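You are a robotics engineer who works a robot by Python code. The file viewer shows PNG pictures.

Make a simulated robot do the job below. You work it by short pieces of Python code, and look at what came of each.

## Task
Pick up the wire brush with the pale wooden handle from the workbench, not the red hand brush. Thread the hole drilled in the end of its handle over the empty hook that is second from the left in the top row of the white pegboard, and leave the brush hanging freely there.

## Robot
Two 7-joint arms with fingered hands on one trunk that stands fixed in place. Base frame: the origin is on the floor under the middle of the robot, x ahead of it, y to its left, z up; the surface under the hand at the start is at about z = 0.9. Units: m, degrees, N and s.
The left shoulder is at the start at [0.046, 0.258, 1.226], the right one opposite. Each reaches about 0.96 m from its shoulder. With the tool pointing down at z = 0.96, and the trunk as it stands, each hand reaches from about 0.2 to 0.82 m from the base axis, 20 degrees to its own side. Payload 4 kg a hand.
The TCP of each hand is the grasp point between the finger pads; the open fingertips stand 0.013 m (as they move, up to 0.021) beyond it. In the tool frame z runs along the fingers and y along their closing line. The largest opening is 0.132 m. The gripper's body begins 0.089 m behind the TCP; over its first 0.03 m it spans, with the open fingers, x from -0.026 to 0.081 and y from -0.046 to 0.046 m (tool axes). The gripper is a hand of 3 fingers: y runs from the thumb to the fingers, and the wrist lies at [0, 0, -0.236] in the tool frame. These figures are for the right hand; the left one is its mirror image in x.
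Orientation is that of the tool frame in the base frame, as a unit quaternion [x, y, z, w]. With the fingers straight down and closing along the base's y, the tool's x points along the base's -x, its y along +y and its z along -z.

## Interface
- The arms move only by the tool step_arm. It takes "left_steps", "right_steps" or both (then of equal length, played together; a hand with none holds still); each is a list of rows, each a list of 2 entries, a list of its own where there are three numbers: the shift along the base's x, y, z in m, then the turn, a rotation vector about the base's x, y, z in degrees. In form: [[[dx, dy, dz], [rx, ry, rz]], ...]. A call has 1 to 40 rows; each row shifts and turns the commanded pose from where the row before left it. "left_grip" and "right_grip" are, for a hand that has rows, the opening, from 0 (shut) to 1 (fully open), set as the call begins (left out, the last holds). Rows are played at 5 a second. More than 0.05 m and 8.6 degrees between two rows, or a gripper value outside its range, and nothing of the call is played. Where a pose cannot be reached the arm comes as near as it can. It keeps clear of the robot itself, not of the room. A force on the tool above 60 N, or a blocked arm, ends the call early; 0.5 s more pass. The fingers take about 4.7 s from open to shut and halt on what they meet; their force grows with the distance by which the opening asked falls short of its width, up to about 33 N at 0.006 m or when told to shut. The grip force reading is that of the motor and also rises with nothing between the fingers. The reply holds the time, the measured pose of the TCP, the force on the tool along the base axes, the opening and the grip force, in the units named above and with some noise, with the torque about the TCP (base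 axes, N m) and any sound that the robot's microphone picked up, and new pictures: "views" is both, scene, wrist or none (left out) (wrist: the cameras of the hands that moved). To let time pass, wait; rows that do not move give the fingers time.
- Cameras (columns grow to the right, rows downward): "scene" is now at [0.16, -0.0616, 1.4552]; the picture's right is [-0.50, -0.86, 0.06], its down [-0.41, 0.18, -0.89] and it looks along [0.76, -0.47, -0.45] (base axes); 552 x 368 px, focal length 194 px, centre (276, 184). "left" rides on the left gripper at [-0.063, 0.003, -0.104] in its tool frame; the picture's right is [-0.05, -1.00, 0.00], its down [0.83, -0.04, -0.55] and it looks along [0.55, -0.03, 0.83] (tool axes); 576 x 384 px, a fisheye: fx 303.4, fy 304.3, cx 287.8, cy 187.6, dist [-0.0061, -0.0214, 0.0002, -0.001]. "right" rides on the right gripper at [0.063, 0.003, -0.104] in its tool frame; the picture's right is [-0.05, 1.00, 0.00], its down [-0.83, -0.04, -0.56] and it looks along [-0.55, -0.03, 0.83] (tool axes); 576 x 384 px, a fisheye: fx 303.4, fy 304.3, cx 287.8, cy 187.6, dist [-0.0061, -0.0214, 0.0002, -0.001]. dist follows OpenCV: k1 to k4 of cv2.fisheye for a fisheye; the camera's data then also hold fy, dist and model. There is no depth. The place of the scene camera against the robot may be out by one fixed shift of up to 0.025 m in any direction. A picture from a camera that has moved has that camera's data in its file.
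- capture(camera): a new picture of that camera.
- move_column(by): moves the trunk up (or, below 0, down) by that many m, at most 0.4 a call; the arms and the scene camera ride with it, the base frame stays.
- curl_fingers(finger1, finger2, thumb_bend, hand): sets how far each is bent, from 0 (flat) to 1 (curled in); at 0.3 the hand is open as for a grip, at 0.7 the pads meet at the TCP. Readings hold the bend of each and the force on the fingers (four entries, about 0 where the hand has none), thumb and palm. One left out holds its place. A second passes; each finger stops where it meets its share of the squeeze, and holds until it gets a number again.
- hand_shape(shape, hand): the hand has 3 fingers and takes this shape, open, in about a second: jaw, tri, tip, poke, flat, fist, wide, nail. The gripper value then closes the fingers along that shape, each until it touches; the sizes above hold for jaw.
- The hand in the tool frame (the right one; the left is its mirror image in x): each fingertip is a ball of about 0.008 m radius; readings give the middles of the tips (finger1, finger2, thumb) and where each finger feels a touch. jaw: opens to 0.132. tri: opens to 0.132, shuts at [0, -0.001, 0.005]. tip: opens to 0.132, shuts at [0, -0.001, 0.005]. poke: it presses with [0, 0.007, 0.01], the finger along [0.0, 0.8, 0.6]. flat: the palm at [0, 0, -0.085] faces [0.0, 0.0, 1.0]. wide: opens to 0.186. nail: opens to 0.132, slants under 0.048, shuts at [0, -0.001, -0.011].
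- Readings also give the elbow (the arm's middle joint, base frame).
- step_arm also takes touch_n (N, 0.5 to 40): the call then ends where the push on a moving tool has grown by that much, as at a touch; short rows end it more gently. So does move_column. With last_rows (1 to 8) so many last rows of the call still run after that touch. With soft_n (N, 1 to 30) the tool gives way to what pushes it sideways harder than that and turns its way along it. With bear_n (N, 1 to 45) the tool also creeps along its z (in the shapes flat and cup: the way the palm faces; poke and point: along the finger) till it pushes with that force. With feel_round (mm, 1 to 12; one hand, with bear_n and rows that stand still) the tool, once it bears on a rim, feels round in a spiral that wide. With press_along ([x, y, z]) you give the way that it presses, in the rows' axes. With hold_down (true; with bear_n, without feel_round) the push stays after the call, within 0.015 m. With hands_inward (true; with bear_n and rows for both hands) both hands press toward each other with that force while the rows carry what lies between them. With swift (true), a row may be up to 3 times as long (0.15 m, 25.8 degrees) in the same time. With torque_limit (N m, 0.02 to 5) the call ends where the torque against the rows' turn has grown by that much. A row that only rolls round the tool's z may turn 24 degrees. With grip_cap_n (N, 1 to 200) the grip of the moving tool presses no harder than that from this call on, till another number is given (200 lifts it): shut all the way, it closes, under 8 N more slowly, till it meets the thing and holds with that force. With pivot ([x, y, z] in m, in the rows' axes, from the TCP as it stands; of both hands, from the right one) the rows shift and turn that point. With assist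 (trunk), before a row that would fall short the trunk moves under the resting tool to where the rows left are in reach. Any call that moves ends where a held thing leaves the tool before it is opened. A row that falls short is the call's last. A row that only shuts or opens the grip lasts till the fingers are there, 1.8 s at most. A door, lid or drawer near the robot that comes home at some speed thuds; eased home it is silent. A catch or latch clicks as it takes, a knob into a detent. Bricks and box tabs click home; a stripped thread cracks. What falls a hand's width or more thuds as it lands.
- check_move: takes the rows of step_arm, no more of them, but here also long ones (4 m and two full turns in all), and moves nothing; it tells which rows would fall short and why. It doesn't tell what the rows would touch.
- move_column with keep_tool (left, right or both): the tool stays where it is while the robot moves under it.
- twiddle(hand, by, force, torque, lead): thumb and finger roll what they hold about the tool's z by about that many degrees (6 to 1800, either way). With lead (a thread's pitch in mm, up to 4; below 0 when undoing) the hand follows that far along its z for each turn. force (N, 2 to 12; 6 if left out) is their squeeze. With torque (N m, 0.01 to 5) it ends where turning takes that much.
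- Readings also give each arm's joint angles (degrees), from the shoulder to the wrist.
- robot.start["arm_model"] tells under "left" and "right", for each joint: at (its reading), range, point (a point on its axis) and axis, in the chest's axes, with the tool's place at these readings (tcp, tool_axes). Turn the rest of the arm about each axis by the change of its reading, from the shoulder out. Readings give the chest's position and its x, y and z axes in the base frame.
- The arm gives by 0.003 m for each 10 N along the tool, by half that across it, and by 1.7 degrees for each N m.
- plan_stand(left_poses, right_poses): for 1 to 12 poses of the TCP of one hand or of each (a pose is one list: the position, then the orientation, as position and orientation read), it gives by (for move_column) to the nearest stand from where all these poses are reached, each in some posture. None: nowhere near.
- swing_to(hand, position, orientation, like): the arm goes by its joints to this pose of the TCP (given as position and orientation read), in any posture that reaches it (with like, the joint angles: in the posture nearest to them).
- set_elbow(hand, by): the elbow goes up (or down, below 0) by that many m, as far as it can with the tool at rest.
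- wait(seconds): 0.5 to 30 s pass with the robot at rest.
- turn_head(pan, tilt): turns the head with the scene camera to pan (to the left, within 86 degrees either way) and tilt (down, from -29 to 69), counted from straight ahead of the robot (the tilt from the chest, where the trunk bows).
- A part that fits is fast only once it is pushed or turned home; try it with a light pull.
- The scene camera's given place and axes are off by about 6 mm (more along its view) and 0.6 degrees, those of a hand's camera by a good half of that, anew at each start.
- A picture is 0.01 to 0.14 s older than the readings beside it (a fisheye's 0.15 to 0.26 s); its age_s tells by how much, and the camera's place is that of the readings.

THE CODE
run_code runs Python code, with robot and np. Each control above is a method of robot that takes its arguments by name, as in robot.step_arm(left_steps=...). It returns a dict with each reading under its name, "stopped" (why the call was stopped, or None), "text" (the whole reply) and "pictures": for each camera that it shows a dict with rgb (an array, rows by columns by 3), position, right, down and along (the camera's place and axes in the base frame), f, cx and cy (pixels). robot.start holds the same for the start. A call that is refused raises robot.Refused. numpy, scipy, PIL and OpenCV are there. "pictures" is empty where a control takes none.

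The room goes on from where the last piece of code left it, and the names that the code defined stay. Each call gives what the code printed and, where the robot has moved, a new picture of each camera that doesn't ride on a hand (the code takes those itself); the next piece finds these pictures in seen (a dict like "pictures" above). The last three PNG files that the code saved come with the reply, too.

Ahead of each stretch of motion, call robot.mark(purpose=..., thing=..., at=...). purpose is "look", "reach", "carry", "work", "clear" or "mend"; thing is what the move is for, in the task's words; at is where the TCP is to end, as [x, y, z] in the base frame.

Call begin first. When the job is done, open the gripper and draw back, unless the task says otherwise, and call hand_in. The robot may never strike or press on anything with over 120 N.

Request:
begin()

```text
The code runs in /workdir/runs/start0.
clock: 0.0
left_position: [0.4116, 0.2574, 1.446]
left_orientation: [0.0, 1.0, 0.0, -0.001]
left_wrist_force: [0.7, 0.1, -1.7]
left_wrist_torque: [0.01, 0.0, -0.03]
left_grip_width: 0.1318
left_grasp_force: 0.1
left_shape: jaw
left_bend: [0.3, 0.3, 0.3]
left_finger forces: [0.1, 0.0, 0.0, 0.0, 0.0, 0.1]
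left_fingertips: [[-0.0119, 0.0736, 0.0052], [0.0118, 0.0735, 0.0046], [-0.0002, -0.0746, 0.0035]]
left_joint angles: [-3.5, 146.6, 37.8, 75.2, -35.6, 113.6, -67.3]
left_elbow: [0.1223, 0.4297, 1.5107]
right_position: [0.3187, -0.2591, 1.3418]
right_orientation: [0.001, 1.0, 0.0, 0.001]
right_wrist_force: [0.4, 0.0, -0.2]
right_wrist_torque: [0.03, -0.02, 0.0]
right_grip_width: 0.132
right_grasp_force: 0.0
right_shape: jaw
right_bend: [0.3, 0.3, 0.3]
right_finger forces: [0.1, 0.1, 0.1, 0.0, 0.0, 0.0]
right_fingertips: [[0.011, 0.0742, 0.0054], [-0.0126, 0.0741, 0.005], [-0.0002, -0.0756, 0.0042]]
right_joint angles: [16.4, 136.5, 24.2, 108.3, -33.9, 101.0, 120.7]
right_elbow: [0.0326, -0.4842, 1.4842]
trunk travel left (down, up): [-0.257, 0.205]
chest position: [0.0098, -0.0004, 1.2297]
chest axes: [[0.9939, 0.0, -0.1106], [0.0, 1.0, 0.0001], [0.1106, -0.0001, 0.9939]]
head pan, tilt: [-30.3, 21.1]
at 0 s; pictures: scene
```

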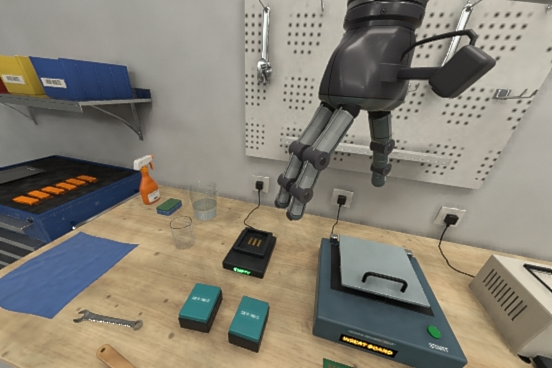

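```python
import numpy as np, cv2, json
from PIL import Image
print(robot.start.keys())
print(robot.start['arm_model'])
def save(p,name,s=2):
    im=Image.fromarray(p['rgb']); im=im.resize((im.width*s,im.height*s),Image.LANCZOS); im.save(name)
for c in ['scene','left','right']:
    r=robot.capture(camera=c)
    p=r['pictures'][c]
    print(c,{k:v for k,v in p.items() if k!='rgb'})
    save(p,c+'.png')
    globals()['p0_'+c]=p
```

```text
dict_keys(['stopped', 'text', 'clock', 'left_position', 'left_orientation', 'left_wrist_force', 'left_wrist_torque', 'left_grip_width', 'left_grasp_force', 'left_shape', 'left_bend', 'left_finger forces', 'left_fingertips', 'left_joint angles', 'left_elbow', 'right_position', 'right_orientation', 'right_wrist_force', 'right_wrist_torque', 'right_grip_width', 'right_grasp_force', 'right_shape', 'right_bend', 'right_finger forces', 'right_fingertips', 'right_joint angles', 'right_elbow', 'trunk travel left (down, up)', 'chest position', 'chest axes', 'head pan, tilt', 'pictures', 'arm_model'])
{'left': {'at': [-3.55, 146.56, 37.79, 75.24, -35.63, 113.61, -67.27], 'range': [[-66.0, 170.0], [-23.0, 147.0], [-147.0, 147.0], [2.0, 144.0], [-164.0, 164.0], [-115.0, 115.0], [-172.0, 172.0]], 'point': [[0.0373, 0.1848, 0.0006], [0.0373, 0.2584, 0.0006], [0.0424, 0.3145, 0.0855], [0.0798, 0.4294, 0.2927], [0.1695, 0.4082, 0.3744], [0.3458, 0.2584, 0.4963], [0.352, 0.2584, 0.4417]], 'axis': [[0.0, -1.0, 0.0001], [0.9982, 0.0, -0.0598], [-0.0499, -0.5511, -0.8329], [0.5856, 0.6594, -0.4714], [-0.7951, 0.354, -0.4925], [0.384, 0.9223, 0.043], [-0.1118, 0.0002, 0.9937]], 'slides': [False, False, False, False, False, False, False], 'tcp': [0.3723, 0.2584, 0.2615], 'tool_axes': [[-0.9937, 0.0001, -0.1118], [0.0001, 1.0, -0.0002], [0.1118, -0.0002, -0.9937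]]}, 'right': {'at': [16.36, 136.45, 24.23, 108.28, -33.86, 100.99, 120.65], 'range': [[-66.0, 170.0], [-23.0, 147.0], [-147.0, 147.0], [2.0, 144.0], [-164.0, 164.0], [-115.0, 115.0], [-172.0, 172.0]], 'point': [[0.0373, -0.1845, 0.0007], [0.0373, -0.258, 0.0007], [0.0164, -0.3282, 0.0715], [-0.0075, -0.4826, 0.2535], [0.0918, -0.4408, 0.3135], [0.2662, -0.2585, 0.382], [0.2724, -0.2584, 0.3273]], 'axis': [[0.0, -1.0, 0.0001], [-0.9589, 0.0, -0.2837], [-0.2056, -0.6889, 0.6951], [-0.5718, 0.661, 0.4859], [0.8186, 0.4986, 0.285], [-0.5049, 0.8613, -0.0569], [0.1127, 0.0004, -0.9936]], 'slides': [False, False, False, False, False, False, False], 'tcp': [0.2928, -0.2584, 0.1471], 'tool_axes': [[-0.9936, 0.002, -0.1127], [0.002, 1.0, 0.0007], [0.1127, 0.0004, -0.9936]]}}
scene {'position': array([ 0.16  , -0.0616,  1.4552]), 'right': array([-0.5013, -0.8635,  0.0556]), 'down': array([-0.4121,  0.1817, -0.8929]), 'along': array([ 0.7609, -0.4705, -0.4469]), 'f': 194.1, 'cx': 276.0, 'cy': 184.0, 'age_s': 0.044}
left {'position': array([0.4758, 0.2618, 1.5496]), 'right': array([ 5.260e-02, -9.987e-01, -3.000e-04]), 'down': array([-0.8295, -0.0438,  0.5567]), 'along': array([-0.556 , -0.029 , -0.8307]), 'f': 303.4, 'cx': 287.8, 'cy': 187.6, 'fy': 304.3, 'dist': array([-0.0061, -0.0214,  0.0002, -0.001 ]), 'model': 'fisheye', 'age_s': 0.21}
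right {'position': array([ 0.2566, -0.2541,  1.4461]), 'right': array([ 5.610e-02,  9.984e-01, -8.000e-04]), 'down': array([ 0.8305, -0.0462,  0.5551]), 'along': array([ 0.5541, -0.0317, -0.8318]), 'f': 303.4, 'cx': 287.8, 'cy': 187.6, 'fy': 304.3, 'dist': array([-0.0061, -0.0214,  0.0002, -0.001 ]), 'model': 'fisheye', 'age_s': 0.19}
at 0 s; pictures: scene.png, left.png, right.png
```

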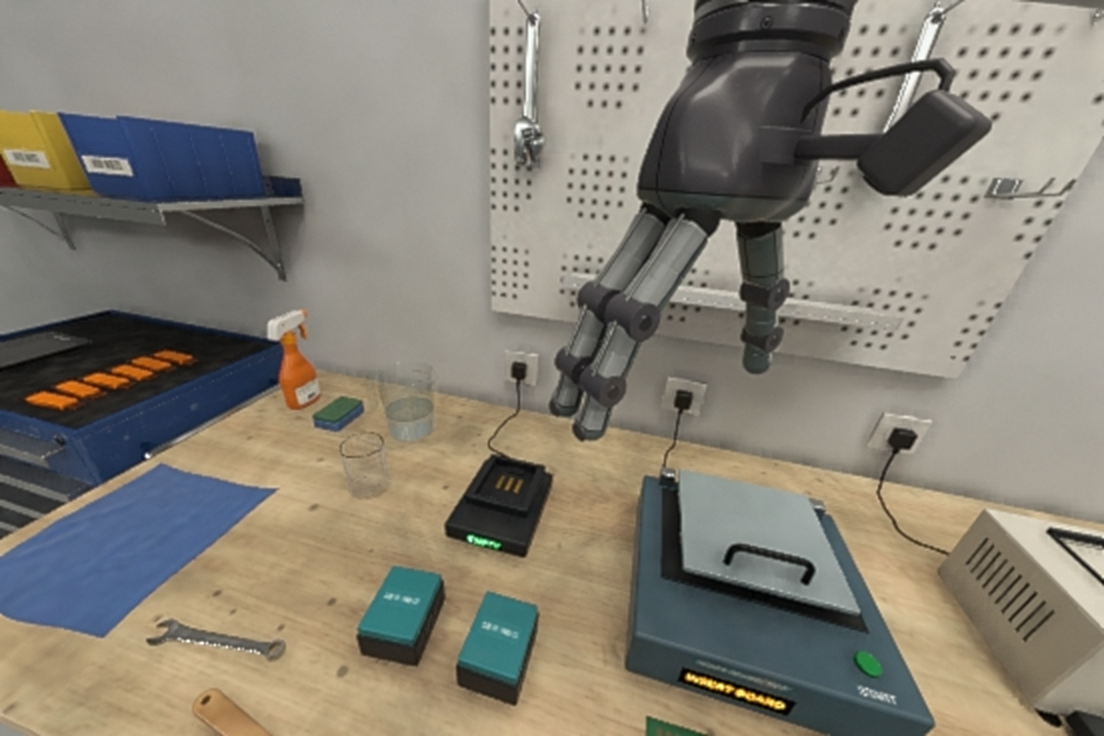

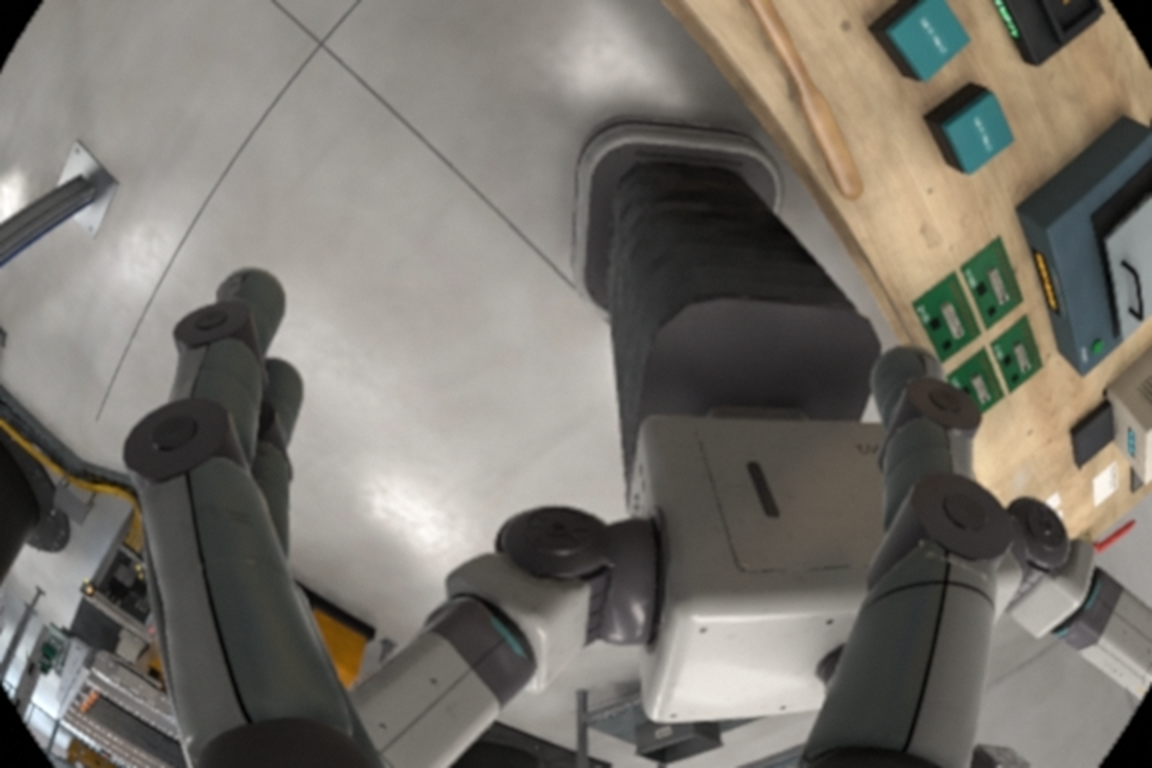

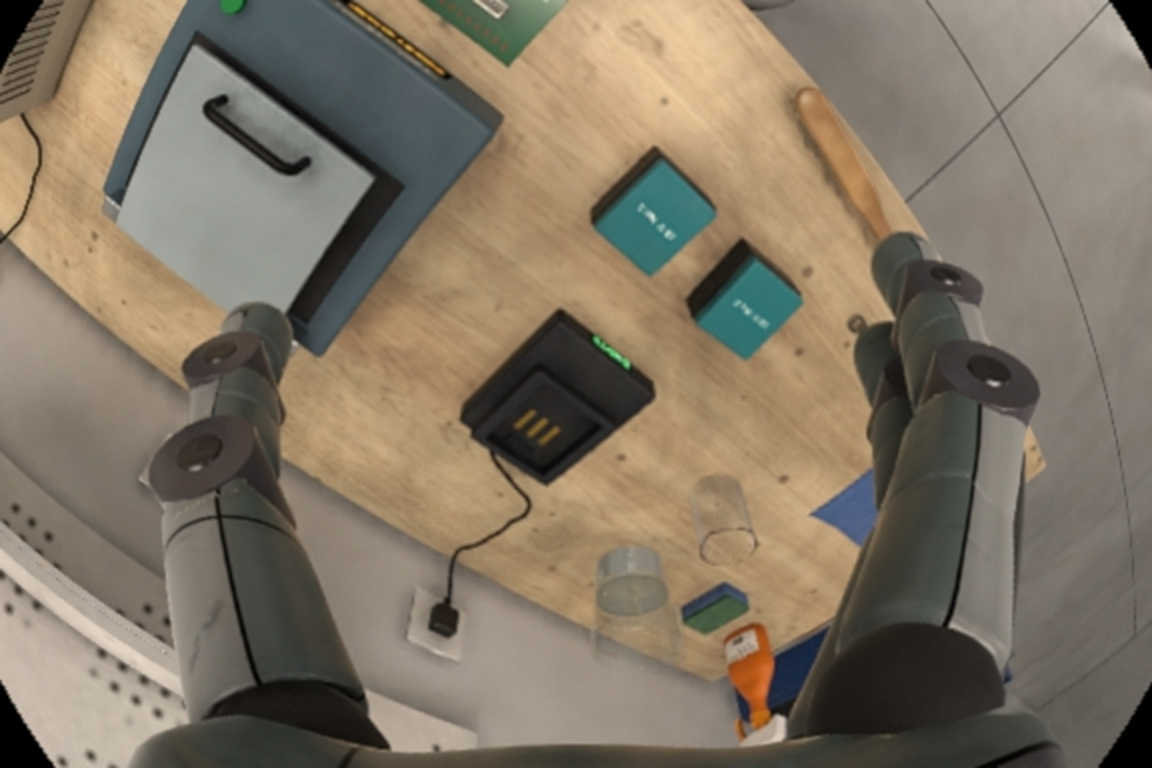

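```python
robot.mark(purpose="look",thing="wire brush with the pale wooden handle",at=robot.start['right_position'])
r=robot.turn_head(pan=-25,tilt=58)
p1=r['pictures']['scene']; print({k:v for k,v in p1.items() if k!='rgb'})
save(p1,'scene.png')
print(r['text'])
```

```text
{'position': array([ 0.1247, -0.0363,  1.3896]), 'right': array([-0.4206, -0.906 ,  0.0467]), 'down': array([-0.8223,  0.359 , -0.4416]), 'along': array([ 0.3833, -0.2241, -0.896 ]), 'f': 194.1, 'cx': 276.0, 'cy': 184.0, 'age_s': 0.045}
clock: 1.4
left_position: [0.4115, 0.2574, 1.4456]
left_orientation: [0.0, 1.0, 0.0, -0.001]
left_wrist_force: [-0.4, 0.1, -0.5]
left_wrist_torque: [0.03, -0.01, 0.0]
left_grip_width: 0.1318
left_grasp_force: 0.1
left_shape: jaw
left_bend: [0.3, 0.3, 0.3]
left_finger forces: [0.1, 0.0, 0.1, 0.1, 0.0, 0.1]
left_fingertips: [[-0.0119, 0.0736, 0.0052], [0.0118, 0.0735, 0.0046], [-0.0002, -0.0746, 0.0035]]
left_joint angles: [-3.6, 146.5, 37.8, 75.3, -35.6, 113.6, -67.3]
left_elbow: [0.1223, 0.4297, 1.5107]
right_position: [0.3188, -0.2596, 1.3416]
right_orientation: [0.001, 1.0, 0.001, 0.0]
right_wrist_force: [-0.5, -1.1, -0.1]
right_wrist_torque: [0.01, 0.03, -0.02]
right_grip_width: 0.132
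right_grasp_force: 0.1
right_shape: jaw
right_bend: [0.3, 0.3, 0.3]
right_finger forces: [0.0, 0.1, 0.0, 0.0, 0.1, 0.0]
right_fingertips: [[0.011, 0.0742, 0.0054], [-0.0126, 0.0741, 0.005], [-0.0002, -0.0756, 0.0042]]
right_joint angles: [16.4, 136.4, 24.2, 108.3, -33.9, 101.0, 120.6]
right_elbow: [0.0326, -0.4842, 1.4842]
trunk travel left (down, up): [-0.257, 0.205]
chest position: [0.0099, -0.0004, 1.2297]
chest axes: [[0.9939, 0.0, -0.1106], [0.0, 1.0, 0.0002], [0.1106, -0.0002, 0.9939]]
head pan, tilt: [-25.0, 58.0]
at 1 s; pictures: scene, scene.png
```

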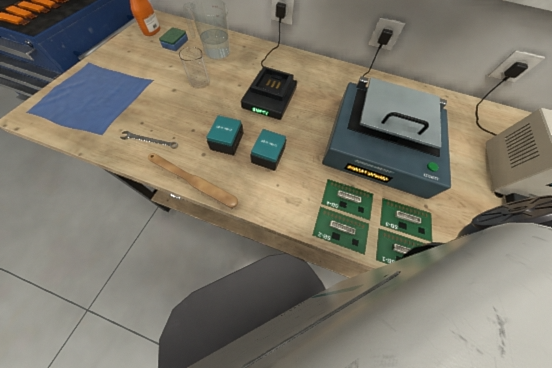

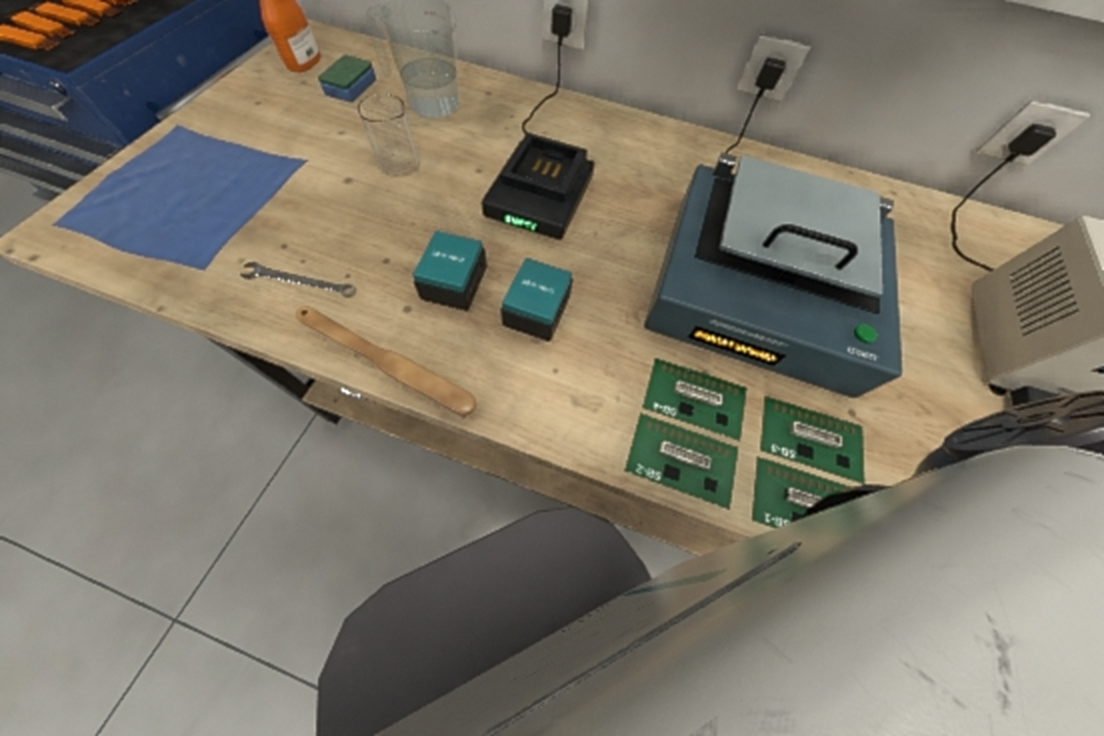

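```python
def crop(p,box,name,s=6):
    im=Image.fromarray(p['rgb']).crop(box); im=im.resize((im.width*s,im.height*s),Image.BICUBIC); im.save(name)
crop(p1,(135,135,255,220),'c1.png',9)
robot.mark(purpose="look",thing="hooks of the white pegboard",at=robot.start['right_position'])
r=robot.turn_head(pan=-40,tilt=-5)
p2=r['pictures']['scene']; print({k:v for k,v in p2.items() if k!='rgb'})
save(p2,'scene.png',3)
```

```text
{'position': array([ 0.1516, -0.0764,  1.5118]), 'right': array([-0.6399, -0.7652,  0.0711]), 'down': array([-0.0453, -0.0548, -0.9975]), 'along': array([ 7.672e-01, -6.415e-01,  4.000e-04]), 'f': 194.1, 'cx': 276.0, 'cy': 184.0, 'age_s': 0.047}
at 3 s; pictures: scene, c1.png, scene.png
```

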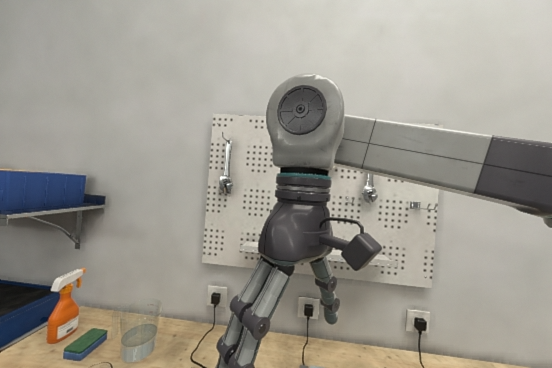

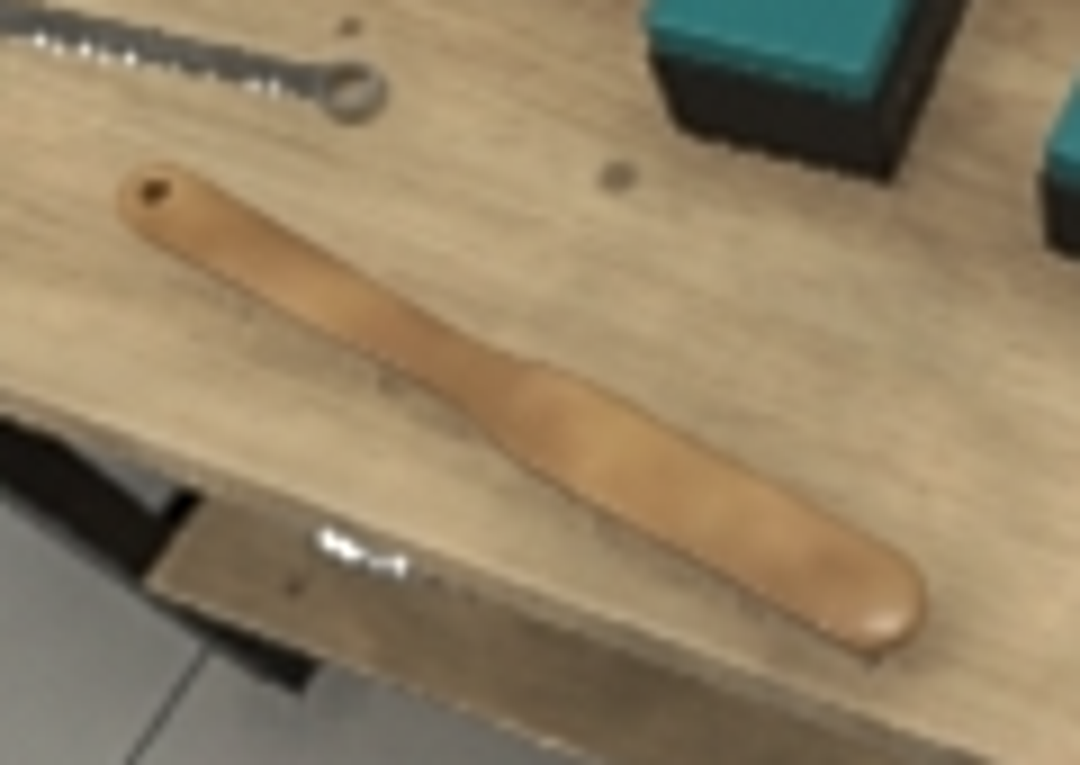

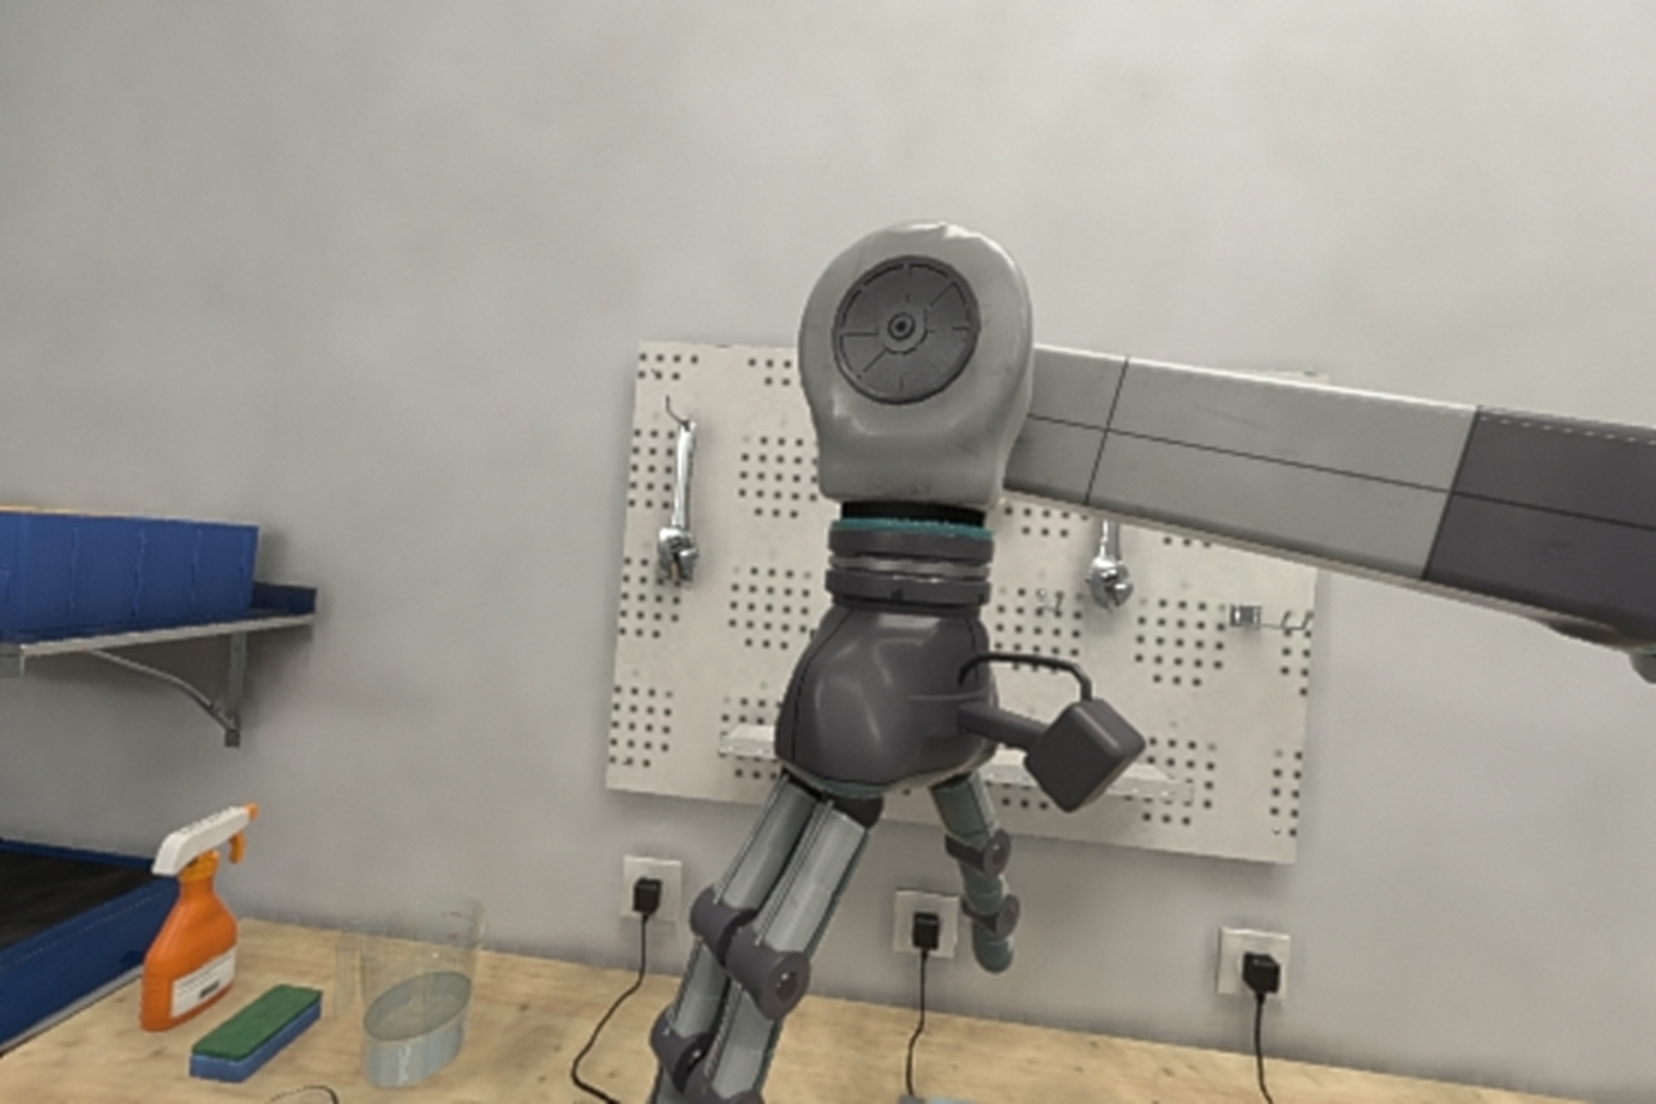

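```python
from scipy.spatial.transform import Rotation as Rot
np.set_printoptions(precision=4,suppress=True)
def ray(p,u,v):
    if p.get('model')=='fisheye':
        K=np.array([[p['f'],0,p['cx']],[0,p['fy'],p['cy']],[0,0,1]])
        xd=(u-p['cx'])/p['f']; yd=(v-p['cy'])/p['fy']; td=np.hypot(xd,yd); k=p['dist']; t=td
        for i in range(30):
            t=td/(1+k[0]*t**2+k[1]*t**4+k[2]*t**6+k[3]*t**8)
        c=np.array([np.sin(t)*xd/max(td,1e-9),np.sin(t)*yd/max(td,1e-9),np.cos(t)])
    else:
        c=np.array([(u-p['cx'])/p['f'],(v-p['cy'])/p['f'],1])
    d=c[0]*np.array(p['right'])+c[1]*np.array(p['down'])+c[2]*np.array(p['along'])
    return np.array(p['position']),d/np.linalg.norm(d)
def proj(p,X):
    d=np.array(X)-p['position']; c=np.array([d@p['right'],d@p['down'],d@p['along']])
    if p.get('model')=='fisheye':
        r=np.hypot(c[0],c[1]); t=np.arctan2(r,c[2]); k=p['dist']
        td=t*(1+k[0]*t**2+k[1]*t**4+k[2]*t**6+k[3]*t**8)
        return np.array([p['cx']+p['f']*td*c[0]/r,p['cy']+p['fy']*td*c[1]/r])
    return np.array([p['cx']+p['f']*c[0]/c[2],p['cy']+p['f']*c[1]/c[2]])
def onz(p,u,v,z):
    o,d=ray(p,u,v); return o+d*(z-o[2])/d[2]
def tri(obs):
    A=np.zeros((3,3));b=np.zeros(3)
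    for p,u,v in obs:
        o,d=ray(p,u,v); M=np.eye(3)-np.outer(d,d); A+=M;b+=M@o
    X=np.linalg.solve(A,b)
    return X,[np.round(proj(p,X)-[u,v],1) for p,u,v in obs]
# table features
print('knot',tri([(p1,556/2,371/2),(p0_right,664/2,101/2),(p0_left,930/2,190/2)]))
print('knot2',tri([(p1,407/2,309/2),(p0_right,807/2,271/2),(p0_left,846/2,26/2),(p0_scene,342/2,671/2)]))
print('pcb',tri([(p1,656/2,359/2),(p0_right,508/2,66/2),(p0_left,1001/2,236/2),(p0_scene,647/2,717/2)]))
print('head end',tri([(p1,474/2,409/2),(p0_right,803/2,89/2),(p0_left,855/2,198/2)]))
print('hole',tri([(p1,152,156),(p0_scene,207/2,699/2)]))
for z in (0.9,0.92,0.94):
    print(z,onz(p1,152,156,z),onz(p1,237,204,z),onz(p1,186,176,z))
for uv in [(400,43),(600,95),(900,180),(1060,222)]: print('wall',onz(p1,uv[0]/2,uv[1]/2,0.9))
for uv in [(0,252),(300,365),(600,483),(730,535)]: print('edge',onz(p1,uv[0]/2,uv[1]/2,0.9))
crop(p0_left,(340,0,470,120),'c1.png',8)
crop(p0_right,(380,30,490,140),'c2.png',8)
crop(p0_scene,(235,0,552,200),'c3.png',4)
```

```text
knot (array([ 0.3346, -0.1757,  0.8941]), [array([ 3.2, -2.8]), array([ 2.2, -0.3]), array([-3.3, -0.2])])
knot2 (array([ 0.5051, -0.0132,  0.9012]), [array([ 4.1, -0.3]), array([ 7.9, -0. ]), array([-6.5,  0.3]), array([ 7.2, -7.6])])
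pcb (array([ 0.2916, -0.312 ,  0.8923]), [array([ 1.1, -1.2]), array([ 2.4, -2.4]), array([-4.8,  0. ]), array([ 1.7, -8. ])])
head end (array([ 0.3148, -0.053 ,  0.9266]), [array([ 4.9, -3.9]), array([ 3.7, -0.5]), array([-4.1,  0. ])])
hole (array([0.4571, 0.0949, 1.0179]), [array([-0.3,  0. ]), array([ 0.4, -0.1])])
0.9 [0.5623 0.1357 0.9   ] [ 0.3219 -0.0389  0.9   ] [0.4579 0.0623 0.9   ]
0.92 [0.5445 0.1287 0.92  ] [ 0.3139 -0.0388  0.92  ] [0.4443 0.0583 0.92  ]
0.94 [0.5266 0.1217 0.94  ] [ 0.3058 -0.0387  0.94  ] [0.4307 0.0543 0.94  ]
wall [ 1.2363 -0.1891  0.9   ]
wall [ 0.8929 -0.5334  0.9   ]
wall [ 0.434  -0.9617  0.9   ]
wall [ 0.2288 -1.1671  0.9   ]
edge [0.8481 0.5279 0.9   ]
edge [0.4763 0.1553 0.9   ]
edge [ 0.1668 -0.1465  0.9   ]
edge [ 0.0496 -0.2594  0.9   ]
at 3 s; pictures: c1.png, c2.png, c3.png
```

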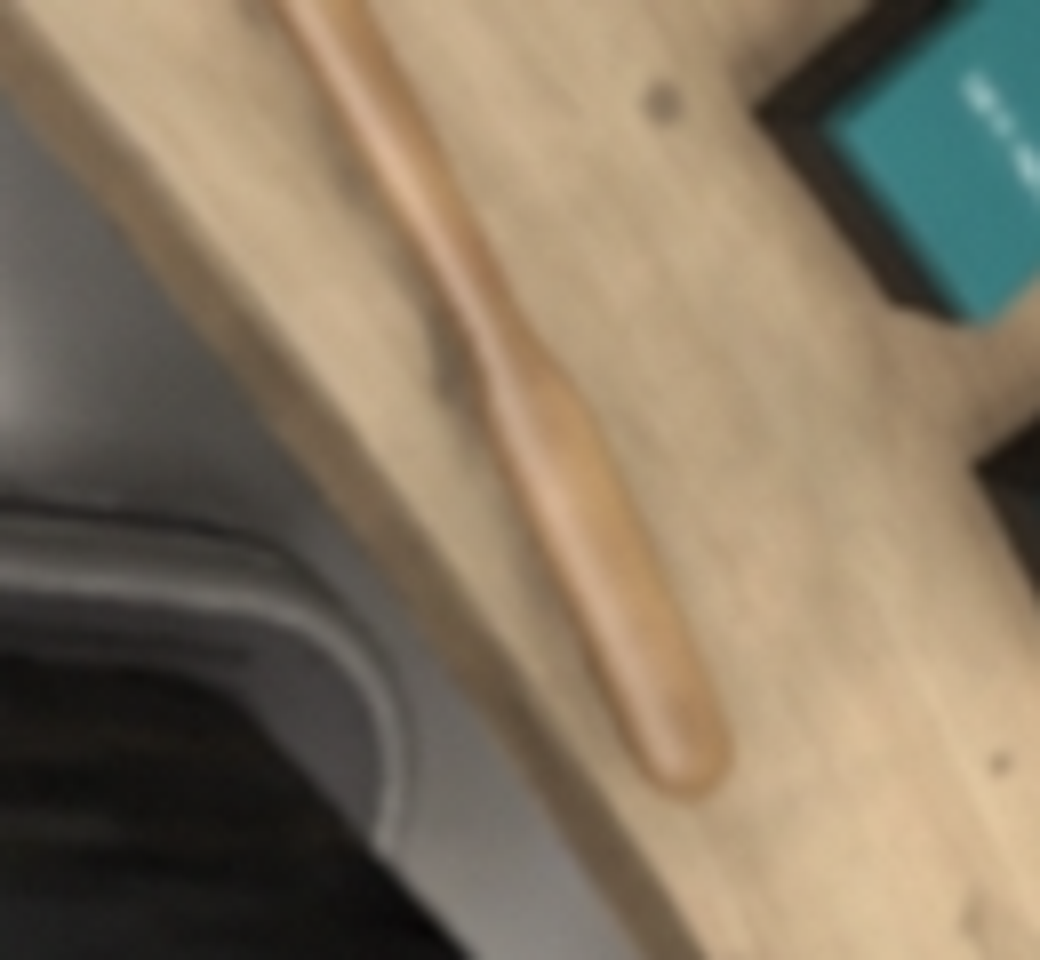

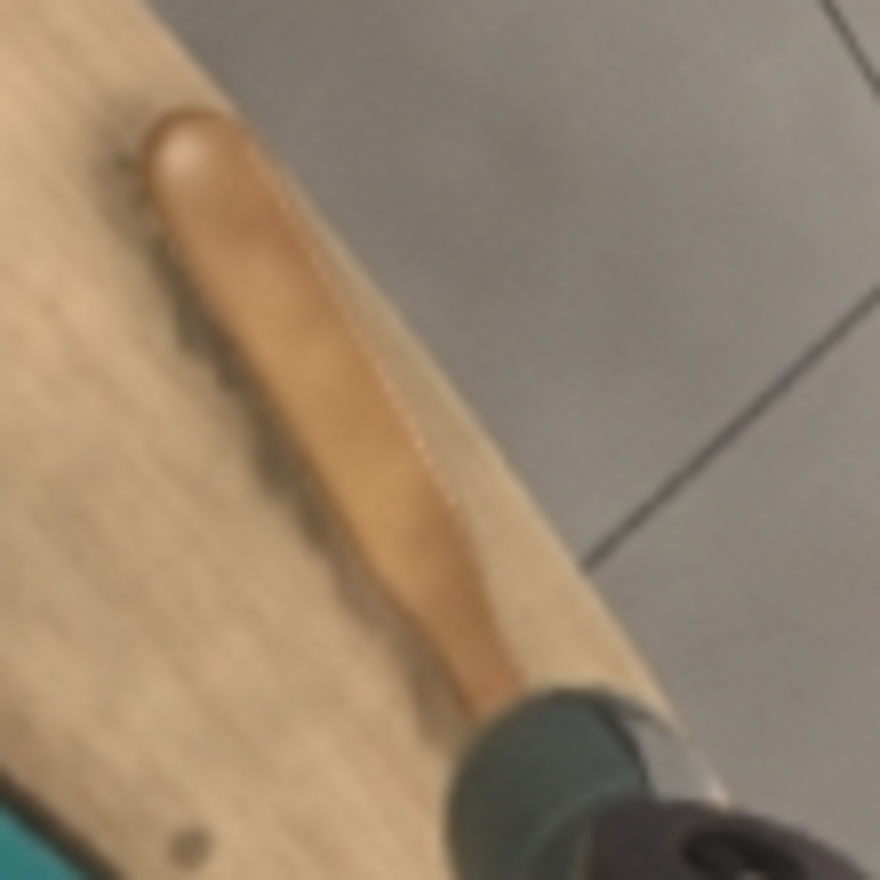

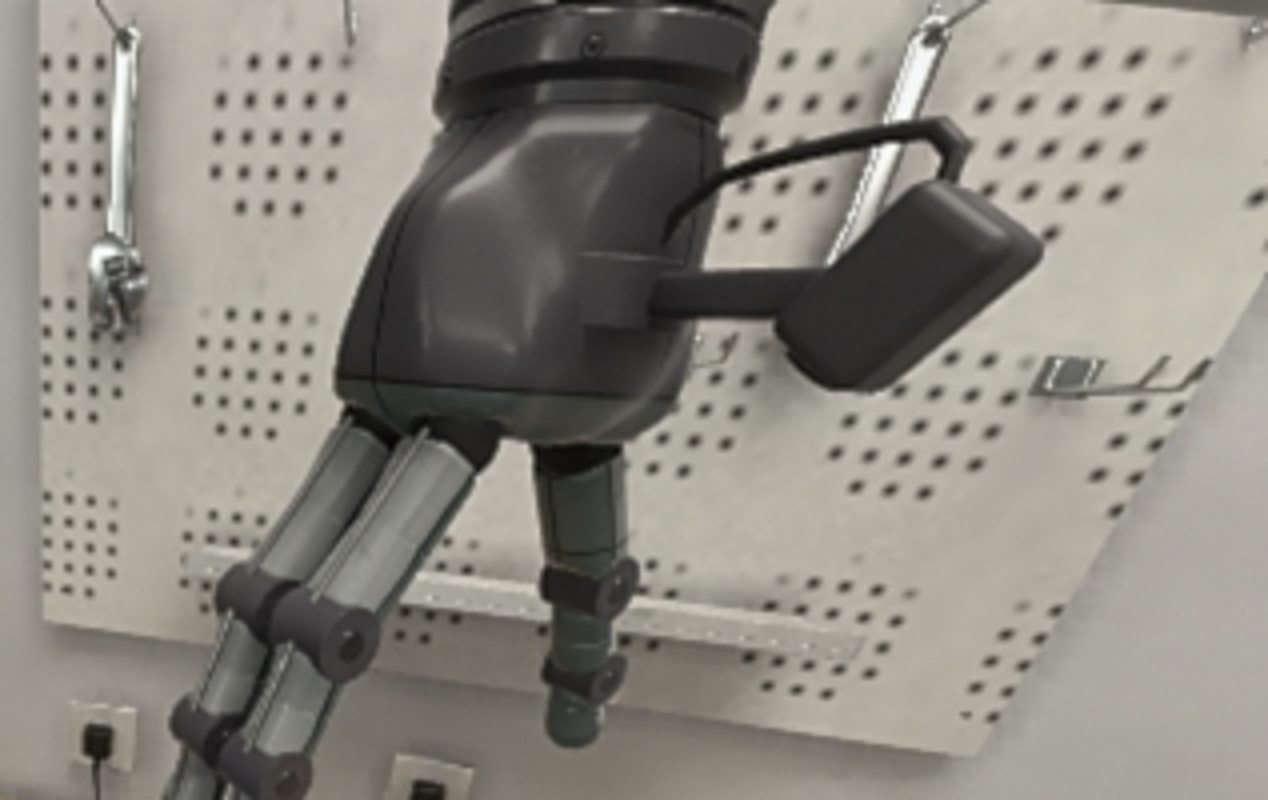

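```python
def pose(r,h='right'):
    return np.array(r[h+'_position']),Rot.from_quat(r[h+'_orientation']).as_matrix()
P,Rm=pose(robot.start)
tips=[P+Rm@np.array(t) for t in robot.start['right_fingertips']]
for t in tips: print(t,proj(p0_scene,t),proj(p2,t))
from PIL import ImageDraw
def cropg(p,box,name,s=8,pts=(),step=10):
    im=Image.fromarray(p['rgb'].astype(np.uint8)).crop(box); im=im.resize((im.width*s,im.height*s),Image.BICUBIC)
    d=ImageDraw.Draw(im)
    for u in range((box[0]//step+1)*step,box[2],step):
        x=(u+0.5-box[0])*s; d.line([(x,0),(x,8)],fill=(255,0,0)); d.text((x+2,8),str(u),fill=(255,0,0))
    for v in range((box[1]//step+1)*step,box[3],step):
        y=(v+0.5-box[1])*s; d.line([(0,y),(8,y)],fill=(255,0,0)); d.text((10,y-5),str(v),fill=(255,0,0))
    for u,v in pts:
        x=(u+0.5-box[0])*s;y=(v+0.5-box[1])*s; d.ellipse([x-2,y-2,x+2,y+2],fill=(0,255,0))
    im.save(name)
cropg(p0_scene,(265,150,405,230),'c1.png',8,[proj(p0_scene,t) for t in tips])
cropg(p2,(205,110,285,205),'c2.png',10)
cropg(p0_scene,(245,0,345,40),'c3.png',10)
```

```text
[ 0.3079 -0.1849  1.3364] [298.3278 203.7595] [245.8139 362.1628]
[ 0.3315 -0.185   1.3368] [287.2907 194.1396] [234.4763 345.1348]
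[ 0.3188 -0.3347  1.3376] [372.2622 177.543 ] [327.7176 303.1172]
at 3 s; pictures: c1.png, c2.png, c3.png
```

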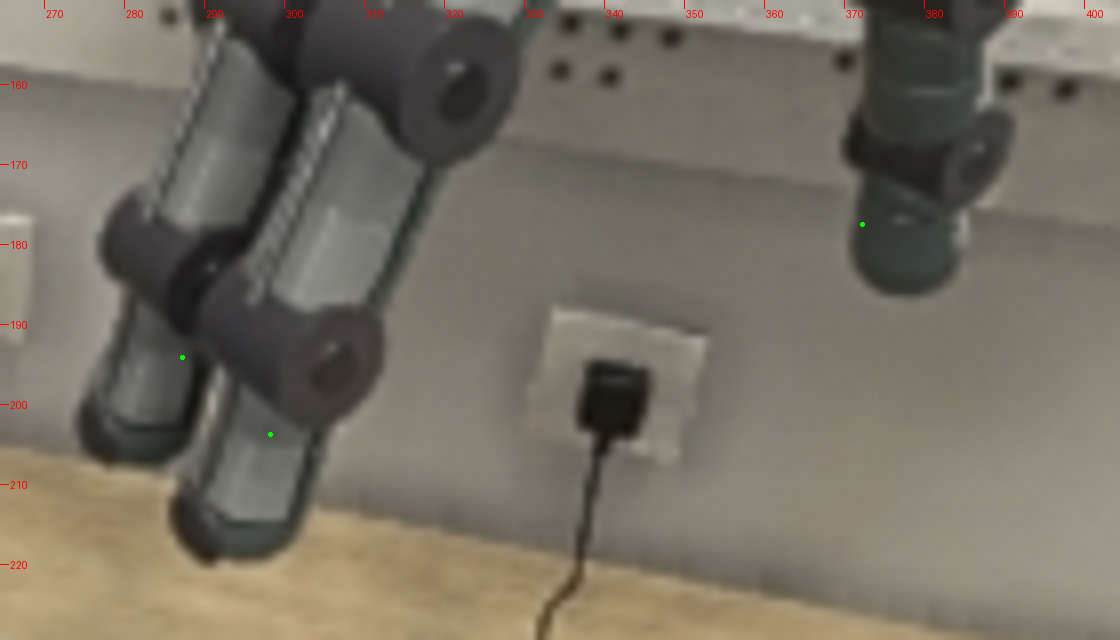

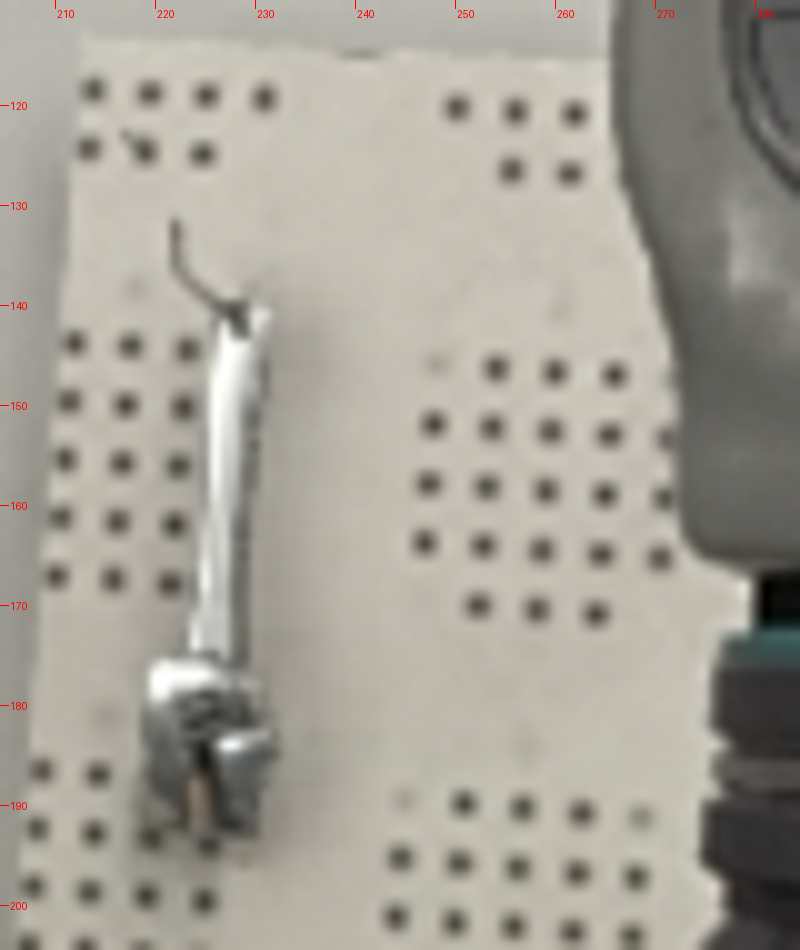

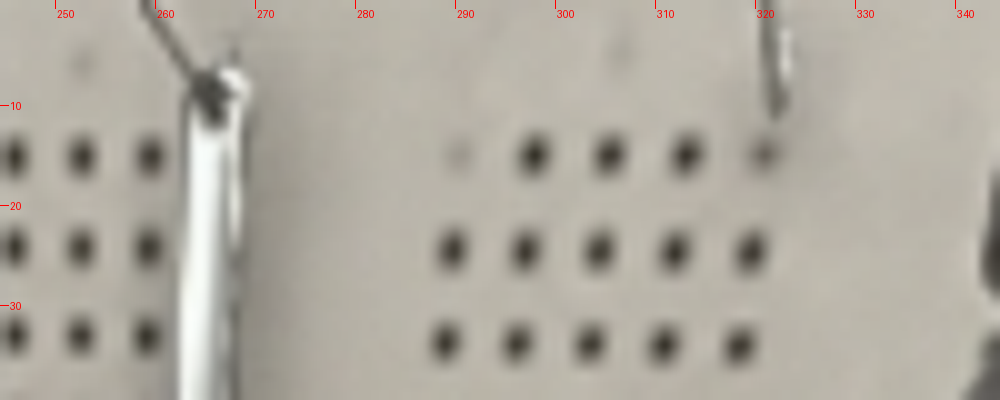

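```python
from scipy.optimize import least_squares
from scipy import ndimage as ndi
def blob(p,u,v,r=3,sig=1.0):
    g=p['rgb'].astype(float).mean(2); d=ndi.gaussian_filter(g,sig*3)-ndi.gaussian_filter(g,sig)
    u0,v0=int(round(u)),int(round(v)); w=d[v0-r:v0+r+1,u0-r:u0+r+1]; j,i=np.unravel_index(w.argmax(),w.shape); i+=u0-r;j+=v0-r
    du=0.5*(d[j,i-1]-d[j,i+1])/(d[j,i-1]-2*d[j,i]+d[j,i+1]); dv=0.5*(d[j-1,i]-d[j+1,i])/(d[j-1,i]-2*d[j,i]+d[j+1,i])
    return i+du,j+dv
for p,n in [(p0_scene,'scene'),(p1,'scene'),(p2,'scene'),(p0_left,'left'),(p0_right,'right')]: p['cam']=n
def B(p,u,v): return (p,)+blob(p,u/2,v/2)
feats=[[B(p1,556,371),B(p0_right,664,101),B(p0_left,930,190)],
 [B(p1,407,309),B(p0_right,807,271),B(p0_left,846,26),B(p0_scene,342,671)],
 [B(p1,387,261),B(p0_right,798,351),B(p0_scene,309,599)],
 [B(p1,347,180),B(p0_right,783,479),B(p0_scene,280,506)][:2],
 [(p1,656/2-.5,359/2-.5),(p0_right,508/2-.5,66/2-.5),(p0_left,1001/2-.5,236/2-.5),(p0_scene,647/2-.5,717/2-.5)],
 [(p1,561/2-.5,20/2-.5),(p0_right,443/2-.5,619/2-.5),(p0_scene,518/2-.5,370/2-.5),(p2,647/3-.5,894/3-.5)],
 [(p1,770/2-.5,73/2-.5),(p0_scene,683/2-.5,400/2-.5),(p2,926/3-.5,930/3-.5)],
 [(p1,1033/2-.5,139/2-.5),(p0_scene,902/2-.5,438/2-.5),(p2,1261/3-.5,972/3-.5)],
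 [(p2,)+blob(p2,254,146),(p0_scene,)+blob(p0_scene,298,15)],
 [(p2,)+blob(p2,223,144),(p0_scene,)+blob(p0_scene,259.5,15)],
]
known=[(p0_scene,tips[0],294.3,211.3),(p0_scene,tips[1],281.7,200),(p0_scene,tips[2],377.7,180.3),(p2,tips[2],330.5,317)]
def corr(p,c):
    q=dict(p); A=np.array([p['right'],p['down'],p['along']]).T
    U,_,Vt=np.linalg.svd(A);A=U@Vt
    x=c[p['cam']]
    q['position']=p['position']+A@x[:3]+(c['shift'] if p['cam']=='scene' else 0)
    A=A@Rot.from_rotvec(x[3:6]).as_matrix(); q['right'],q['down'],q['along']=A.T
    return q
def unpack(x): return dict(scene=x[:6],left=x[6:12],right=x[12:18],shift=x[18:21])
sig=np.r_[[.004,.004,.007],[.008]*3,[.0025]*3,[.004]*3,[.0025]*3,[.004]*3,[.012]*3]
def res(x):
    c=unpack(x); out=[x[:21]/sig]
    for f,X in zip(feats,x[21:].reshape(-1,3)):
        for p,u,v in f: out.append((proj(corr(p,c),X)-[u,v])/0.6)
    for p,X,u,v in known: out.append((proj(corr(p,c),X)-[u,v])/1.2)
    return np.concatenate(out)
x0=np.r_[np.zeros(21),np.concatenate([tri(f)[0] for f in feats])]
s=least_squares(res,x0,loss='soft_l1'); cal=unpack(s.x); print(cal); print(s.x[21:].reshape(-1,3)); print(np.round(res(s.x),1))
C=lambda p:corr(p,cal)
print('head end',tri([(C(p1),474/2-.5,409/2-.5),(C(p0_right),803/2,89/2-.5),(C(p0_left),855/2,198/2)]))
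print('hole',tri([(C(p1),)+blob(p1,152,156),(C(p0_scene),)+blob(p0_scene,207/2,699/2)]))
for z in (0.9,0.92,0.94):
    print(z,onz(C(p1),*blob(p1,152,156),z),onz(C(p1),236.5,204,z))
```

```text
{'scene': array([-0.0004,  0.0015,  0.017 , -0.0073,  0.0121, -0.0048]), 'left': array([-0.0006, -0.0006,  0.0003,  0.0008, -0.002 , -0.0007]), 'right': array([ 0.0009,  0.0017, -0.0023, -0.0067,  0.0021, -0.0049]), 'shift': array([ 0.0147, -0.0159, -0.0019])}
[[ 0.3377 -0.1796  0.8974]
 [ 0.511  -0.0263  0.8971]
 [ 0.6162 -0.0183  0.8877]
 [ 0.8139 -0.0064  0.8888]
 [ 0.2985 -0.3166  0.8994]
 [ 0.9439 -0.4686  1.005 ]
 [ 0.6552 -0.7277  1.0163]
 [ 0.3536 -1.0101  1.0251]
 [ 0.8607 -0.5517  1.6532]
 [ 0.949  -0.4565  1.6513]]
[-0.1  0.4  2.4 -0.9  1.5 -0.6 -0.3 -0.2  0.1  0.2 -0.5 -0.2  0.3  0.7
 -0.9 -1.7  0.5 -1.2  1.2 -1.3 -0.2 -0.2 -0.1 -0.  -0.3  0.2 -0.2  0.
 -0.6 -0.1  0.   0.  -0.1  0.   0.4 -1.2  0.4  0.3  0.3 19.1  0.1 -0.2
 -0.2 -0.2 -0.2 -0.1 -0.6 -0.2 -0.1 -0.4  0.1 -0.1  0.1  0.4  0.5  0.5
  1.1  0.6  0.3  0.  -0.   0.2  0.2  0.  -0.2 -0.3  0.1 -0.  -0.   0.2
  0.3 -0.2 -0.1 -0.1 -0.   0.1  0.  -0.1 -0.   0.1  0.  -0.2  0.7 -0.3
 -0.1  0.4 -0.3 -0.1 -0.8]
head end (array([ 0.3177, -0.0598,  0.929 ]), [array([-0.3,  0. ]), array([-0.3, -0.1]), array([0.1, 0.1])])
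hole (array([0.5304, 0.0948, 0.9299]), [array([-0.,  0.]), array([ 0., -0.])])
0.9 [0.5565 0.1048 0.9   ] [ 0.3288 -0.0608  0.9   ]
0.92 [0.539  0.0981 0.92  ] [ 0.321  -0.0606  0.92  ]
0.94 [0.5216 0.0913 0.94  ] [ 0.3132 -0.0603  0.94  ]
at 3 s; pictures: none, as the robot has not moved
```

```python
n=np.array([1,-1,0])/2**.5; sl=np.array([1,1,0])/2**.5; ez=np.array([0,0,1.])
def onplane(p,u,v,nn,dd):
    o,d=ray(p,u,v); return o+d*(dd-o@nn)/(d@nn)
hb=onplane(C(p0_scene),322,10,n,0.996); print('hook2 base',hb, 'hook1',onplane(C(p0_scene),267,10,n,0.996))
h1=onplane(C(p2),229.5,142,n,0.996); print(h1)
for uv in [(222.3,136.5),(222,131.5)]:
    X=onplane(C(p2),*uv,sl,h1@sl); print(X,(X-h1)@n,X[2]-h1[2])
hole=np.array([0.528,0.094,0.933]); ub=np.array([0.808,0.588,0]); ub/=np.linalg.norm(ub)
def frame(x,z):
    z=z/np.linalg.norm(z); x=x-z*(x@z); x/=np.linalg.norm(x); return np.array([x,np.cross(z,x),z]).T
def pq(P,R): return list(map(float,P))+list(map(float,Rot.from_matrix(R).as_quat()))
Rg=frame(ub,-ez); G=hole-0.05*ub; G[2]=0.928
def hang(H,th,L=0.05):
    t=np.radians(th); a=np.cos(t)*n-np.sin(t)*ez; u=np.sin(t)*n+np.cos(t)*ez
    return H-L*u,frame(u,a)
print(robot.plan_stand(right_poses=[pq(G,Rg)])['text'])
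for H,th in [(hb-0.1*n+0.03*ez,0),(hb-0.1*n+0.03*ez,30),(hb-0.1*n+0.03*ez,50),(hb-0.1*n+0.03*ez,70),(hb-0.03*n,0),(hb-0.03*n,15)]:
    try: print(th,robot.plan_stand(right_poses=[pq(*hang(H,th))])['text'])
    except Exception as e: print(e)
try: print('all',robot.plan_stand(right_poses=[pq(G,Rg),pq(*hang(hb-0.1*n+0.03*ez,45)),pq(*hang(hb-0.03*n,10))])['text'])
except Exception as e: print(e)
```

```text
hook2 base [ 0.8052 -0.6033  1.6651] hook1 [ 0.9336 -0.475   1.6656]
[ 0.9329 -0.4756  1.6642]
[ 0.8721 -0.4148  1.6662] -0.08606287691492841 0.0020690403085248388
[ 0.8673 -0.41    1.6832] -0.0927981323392053 0.019020978799229038
by: 0.0
0 by: 0.2
30 by: 0.2
50 by: None
70 by: None
0 by: 0.2
15 by: 0.2
all by: None
at 3 s; pictures: scene
```

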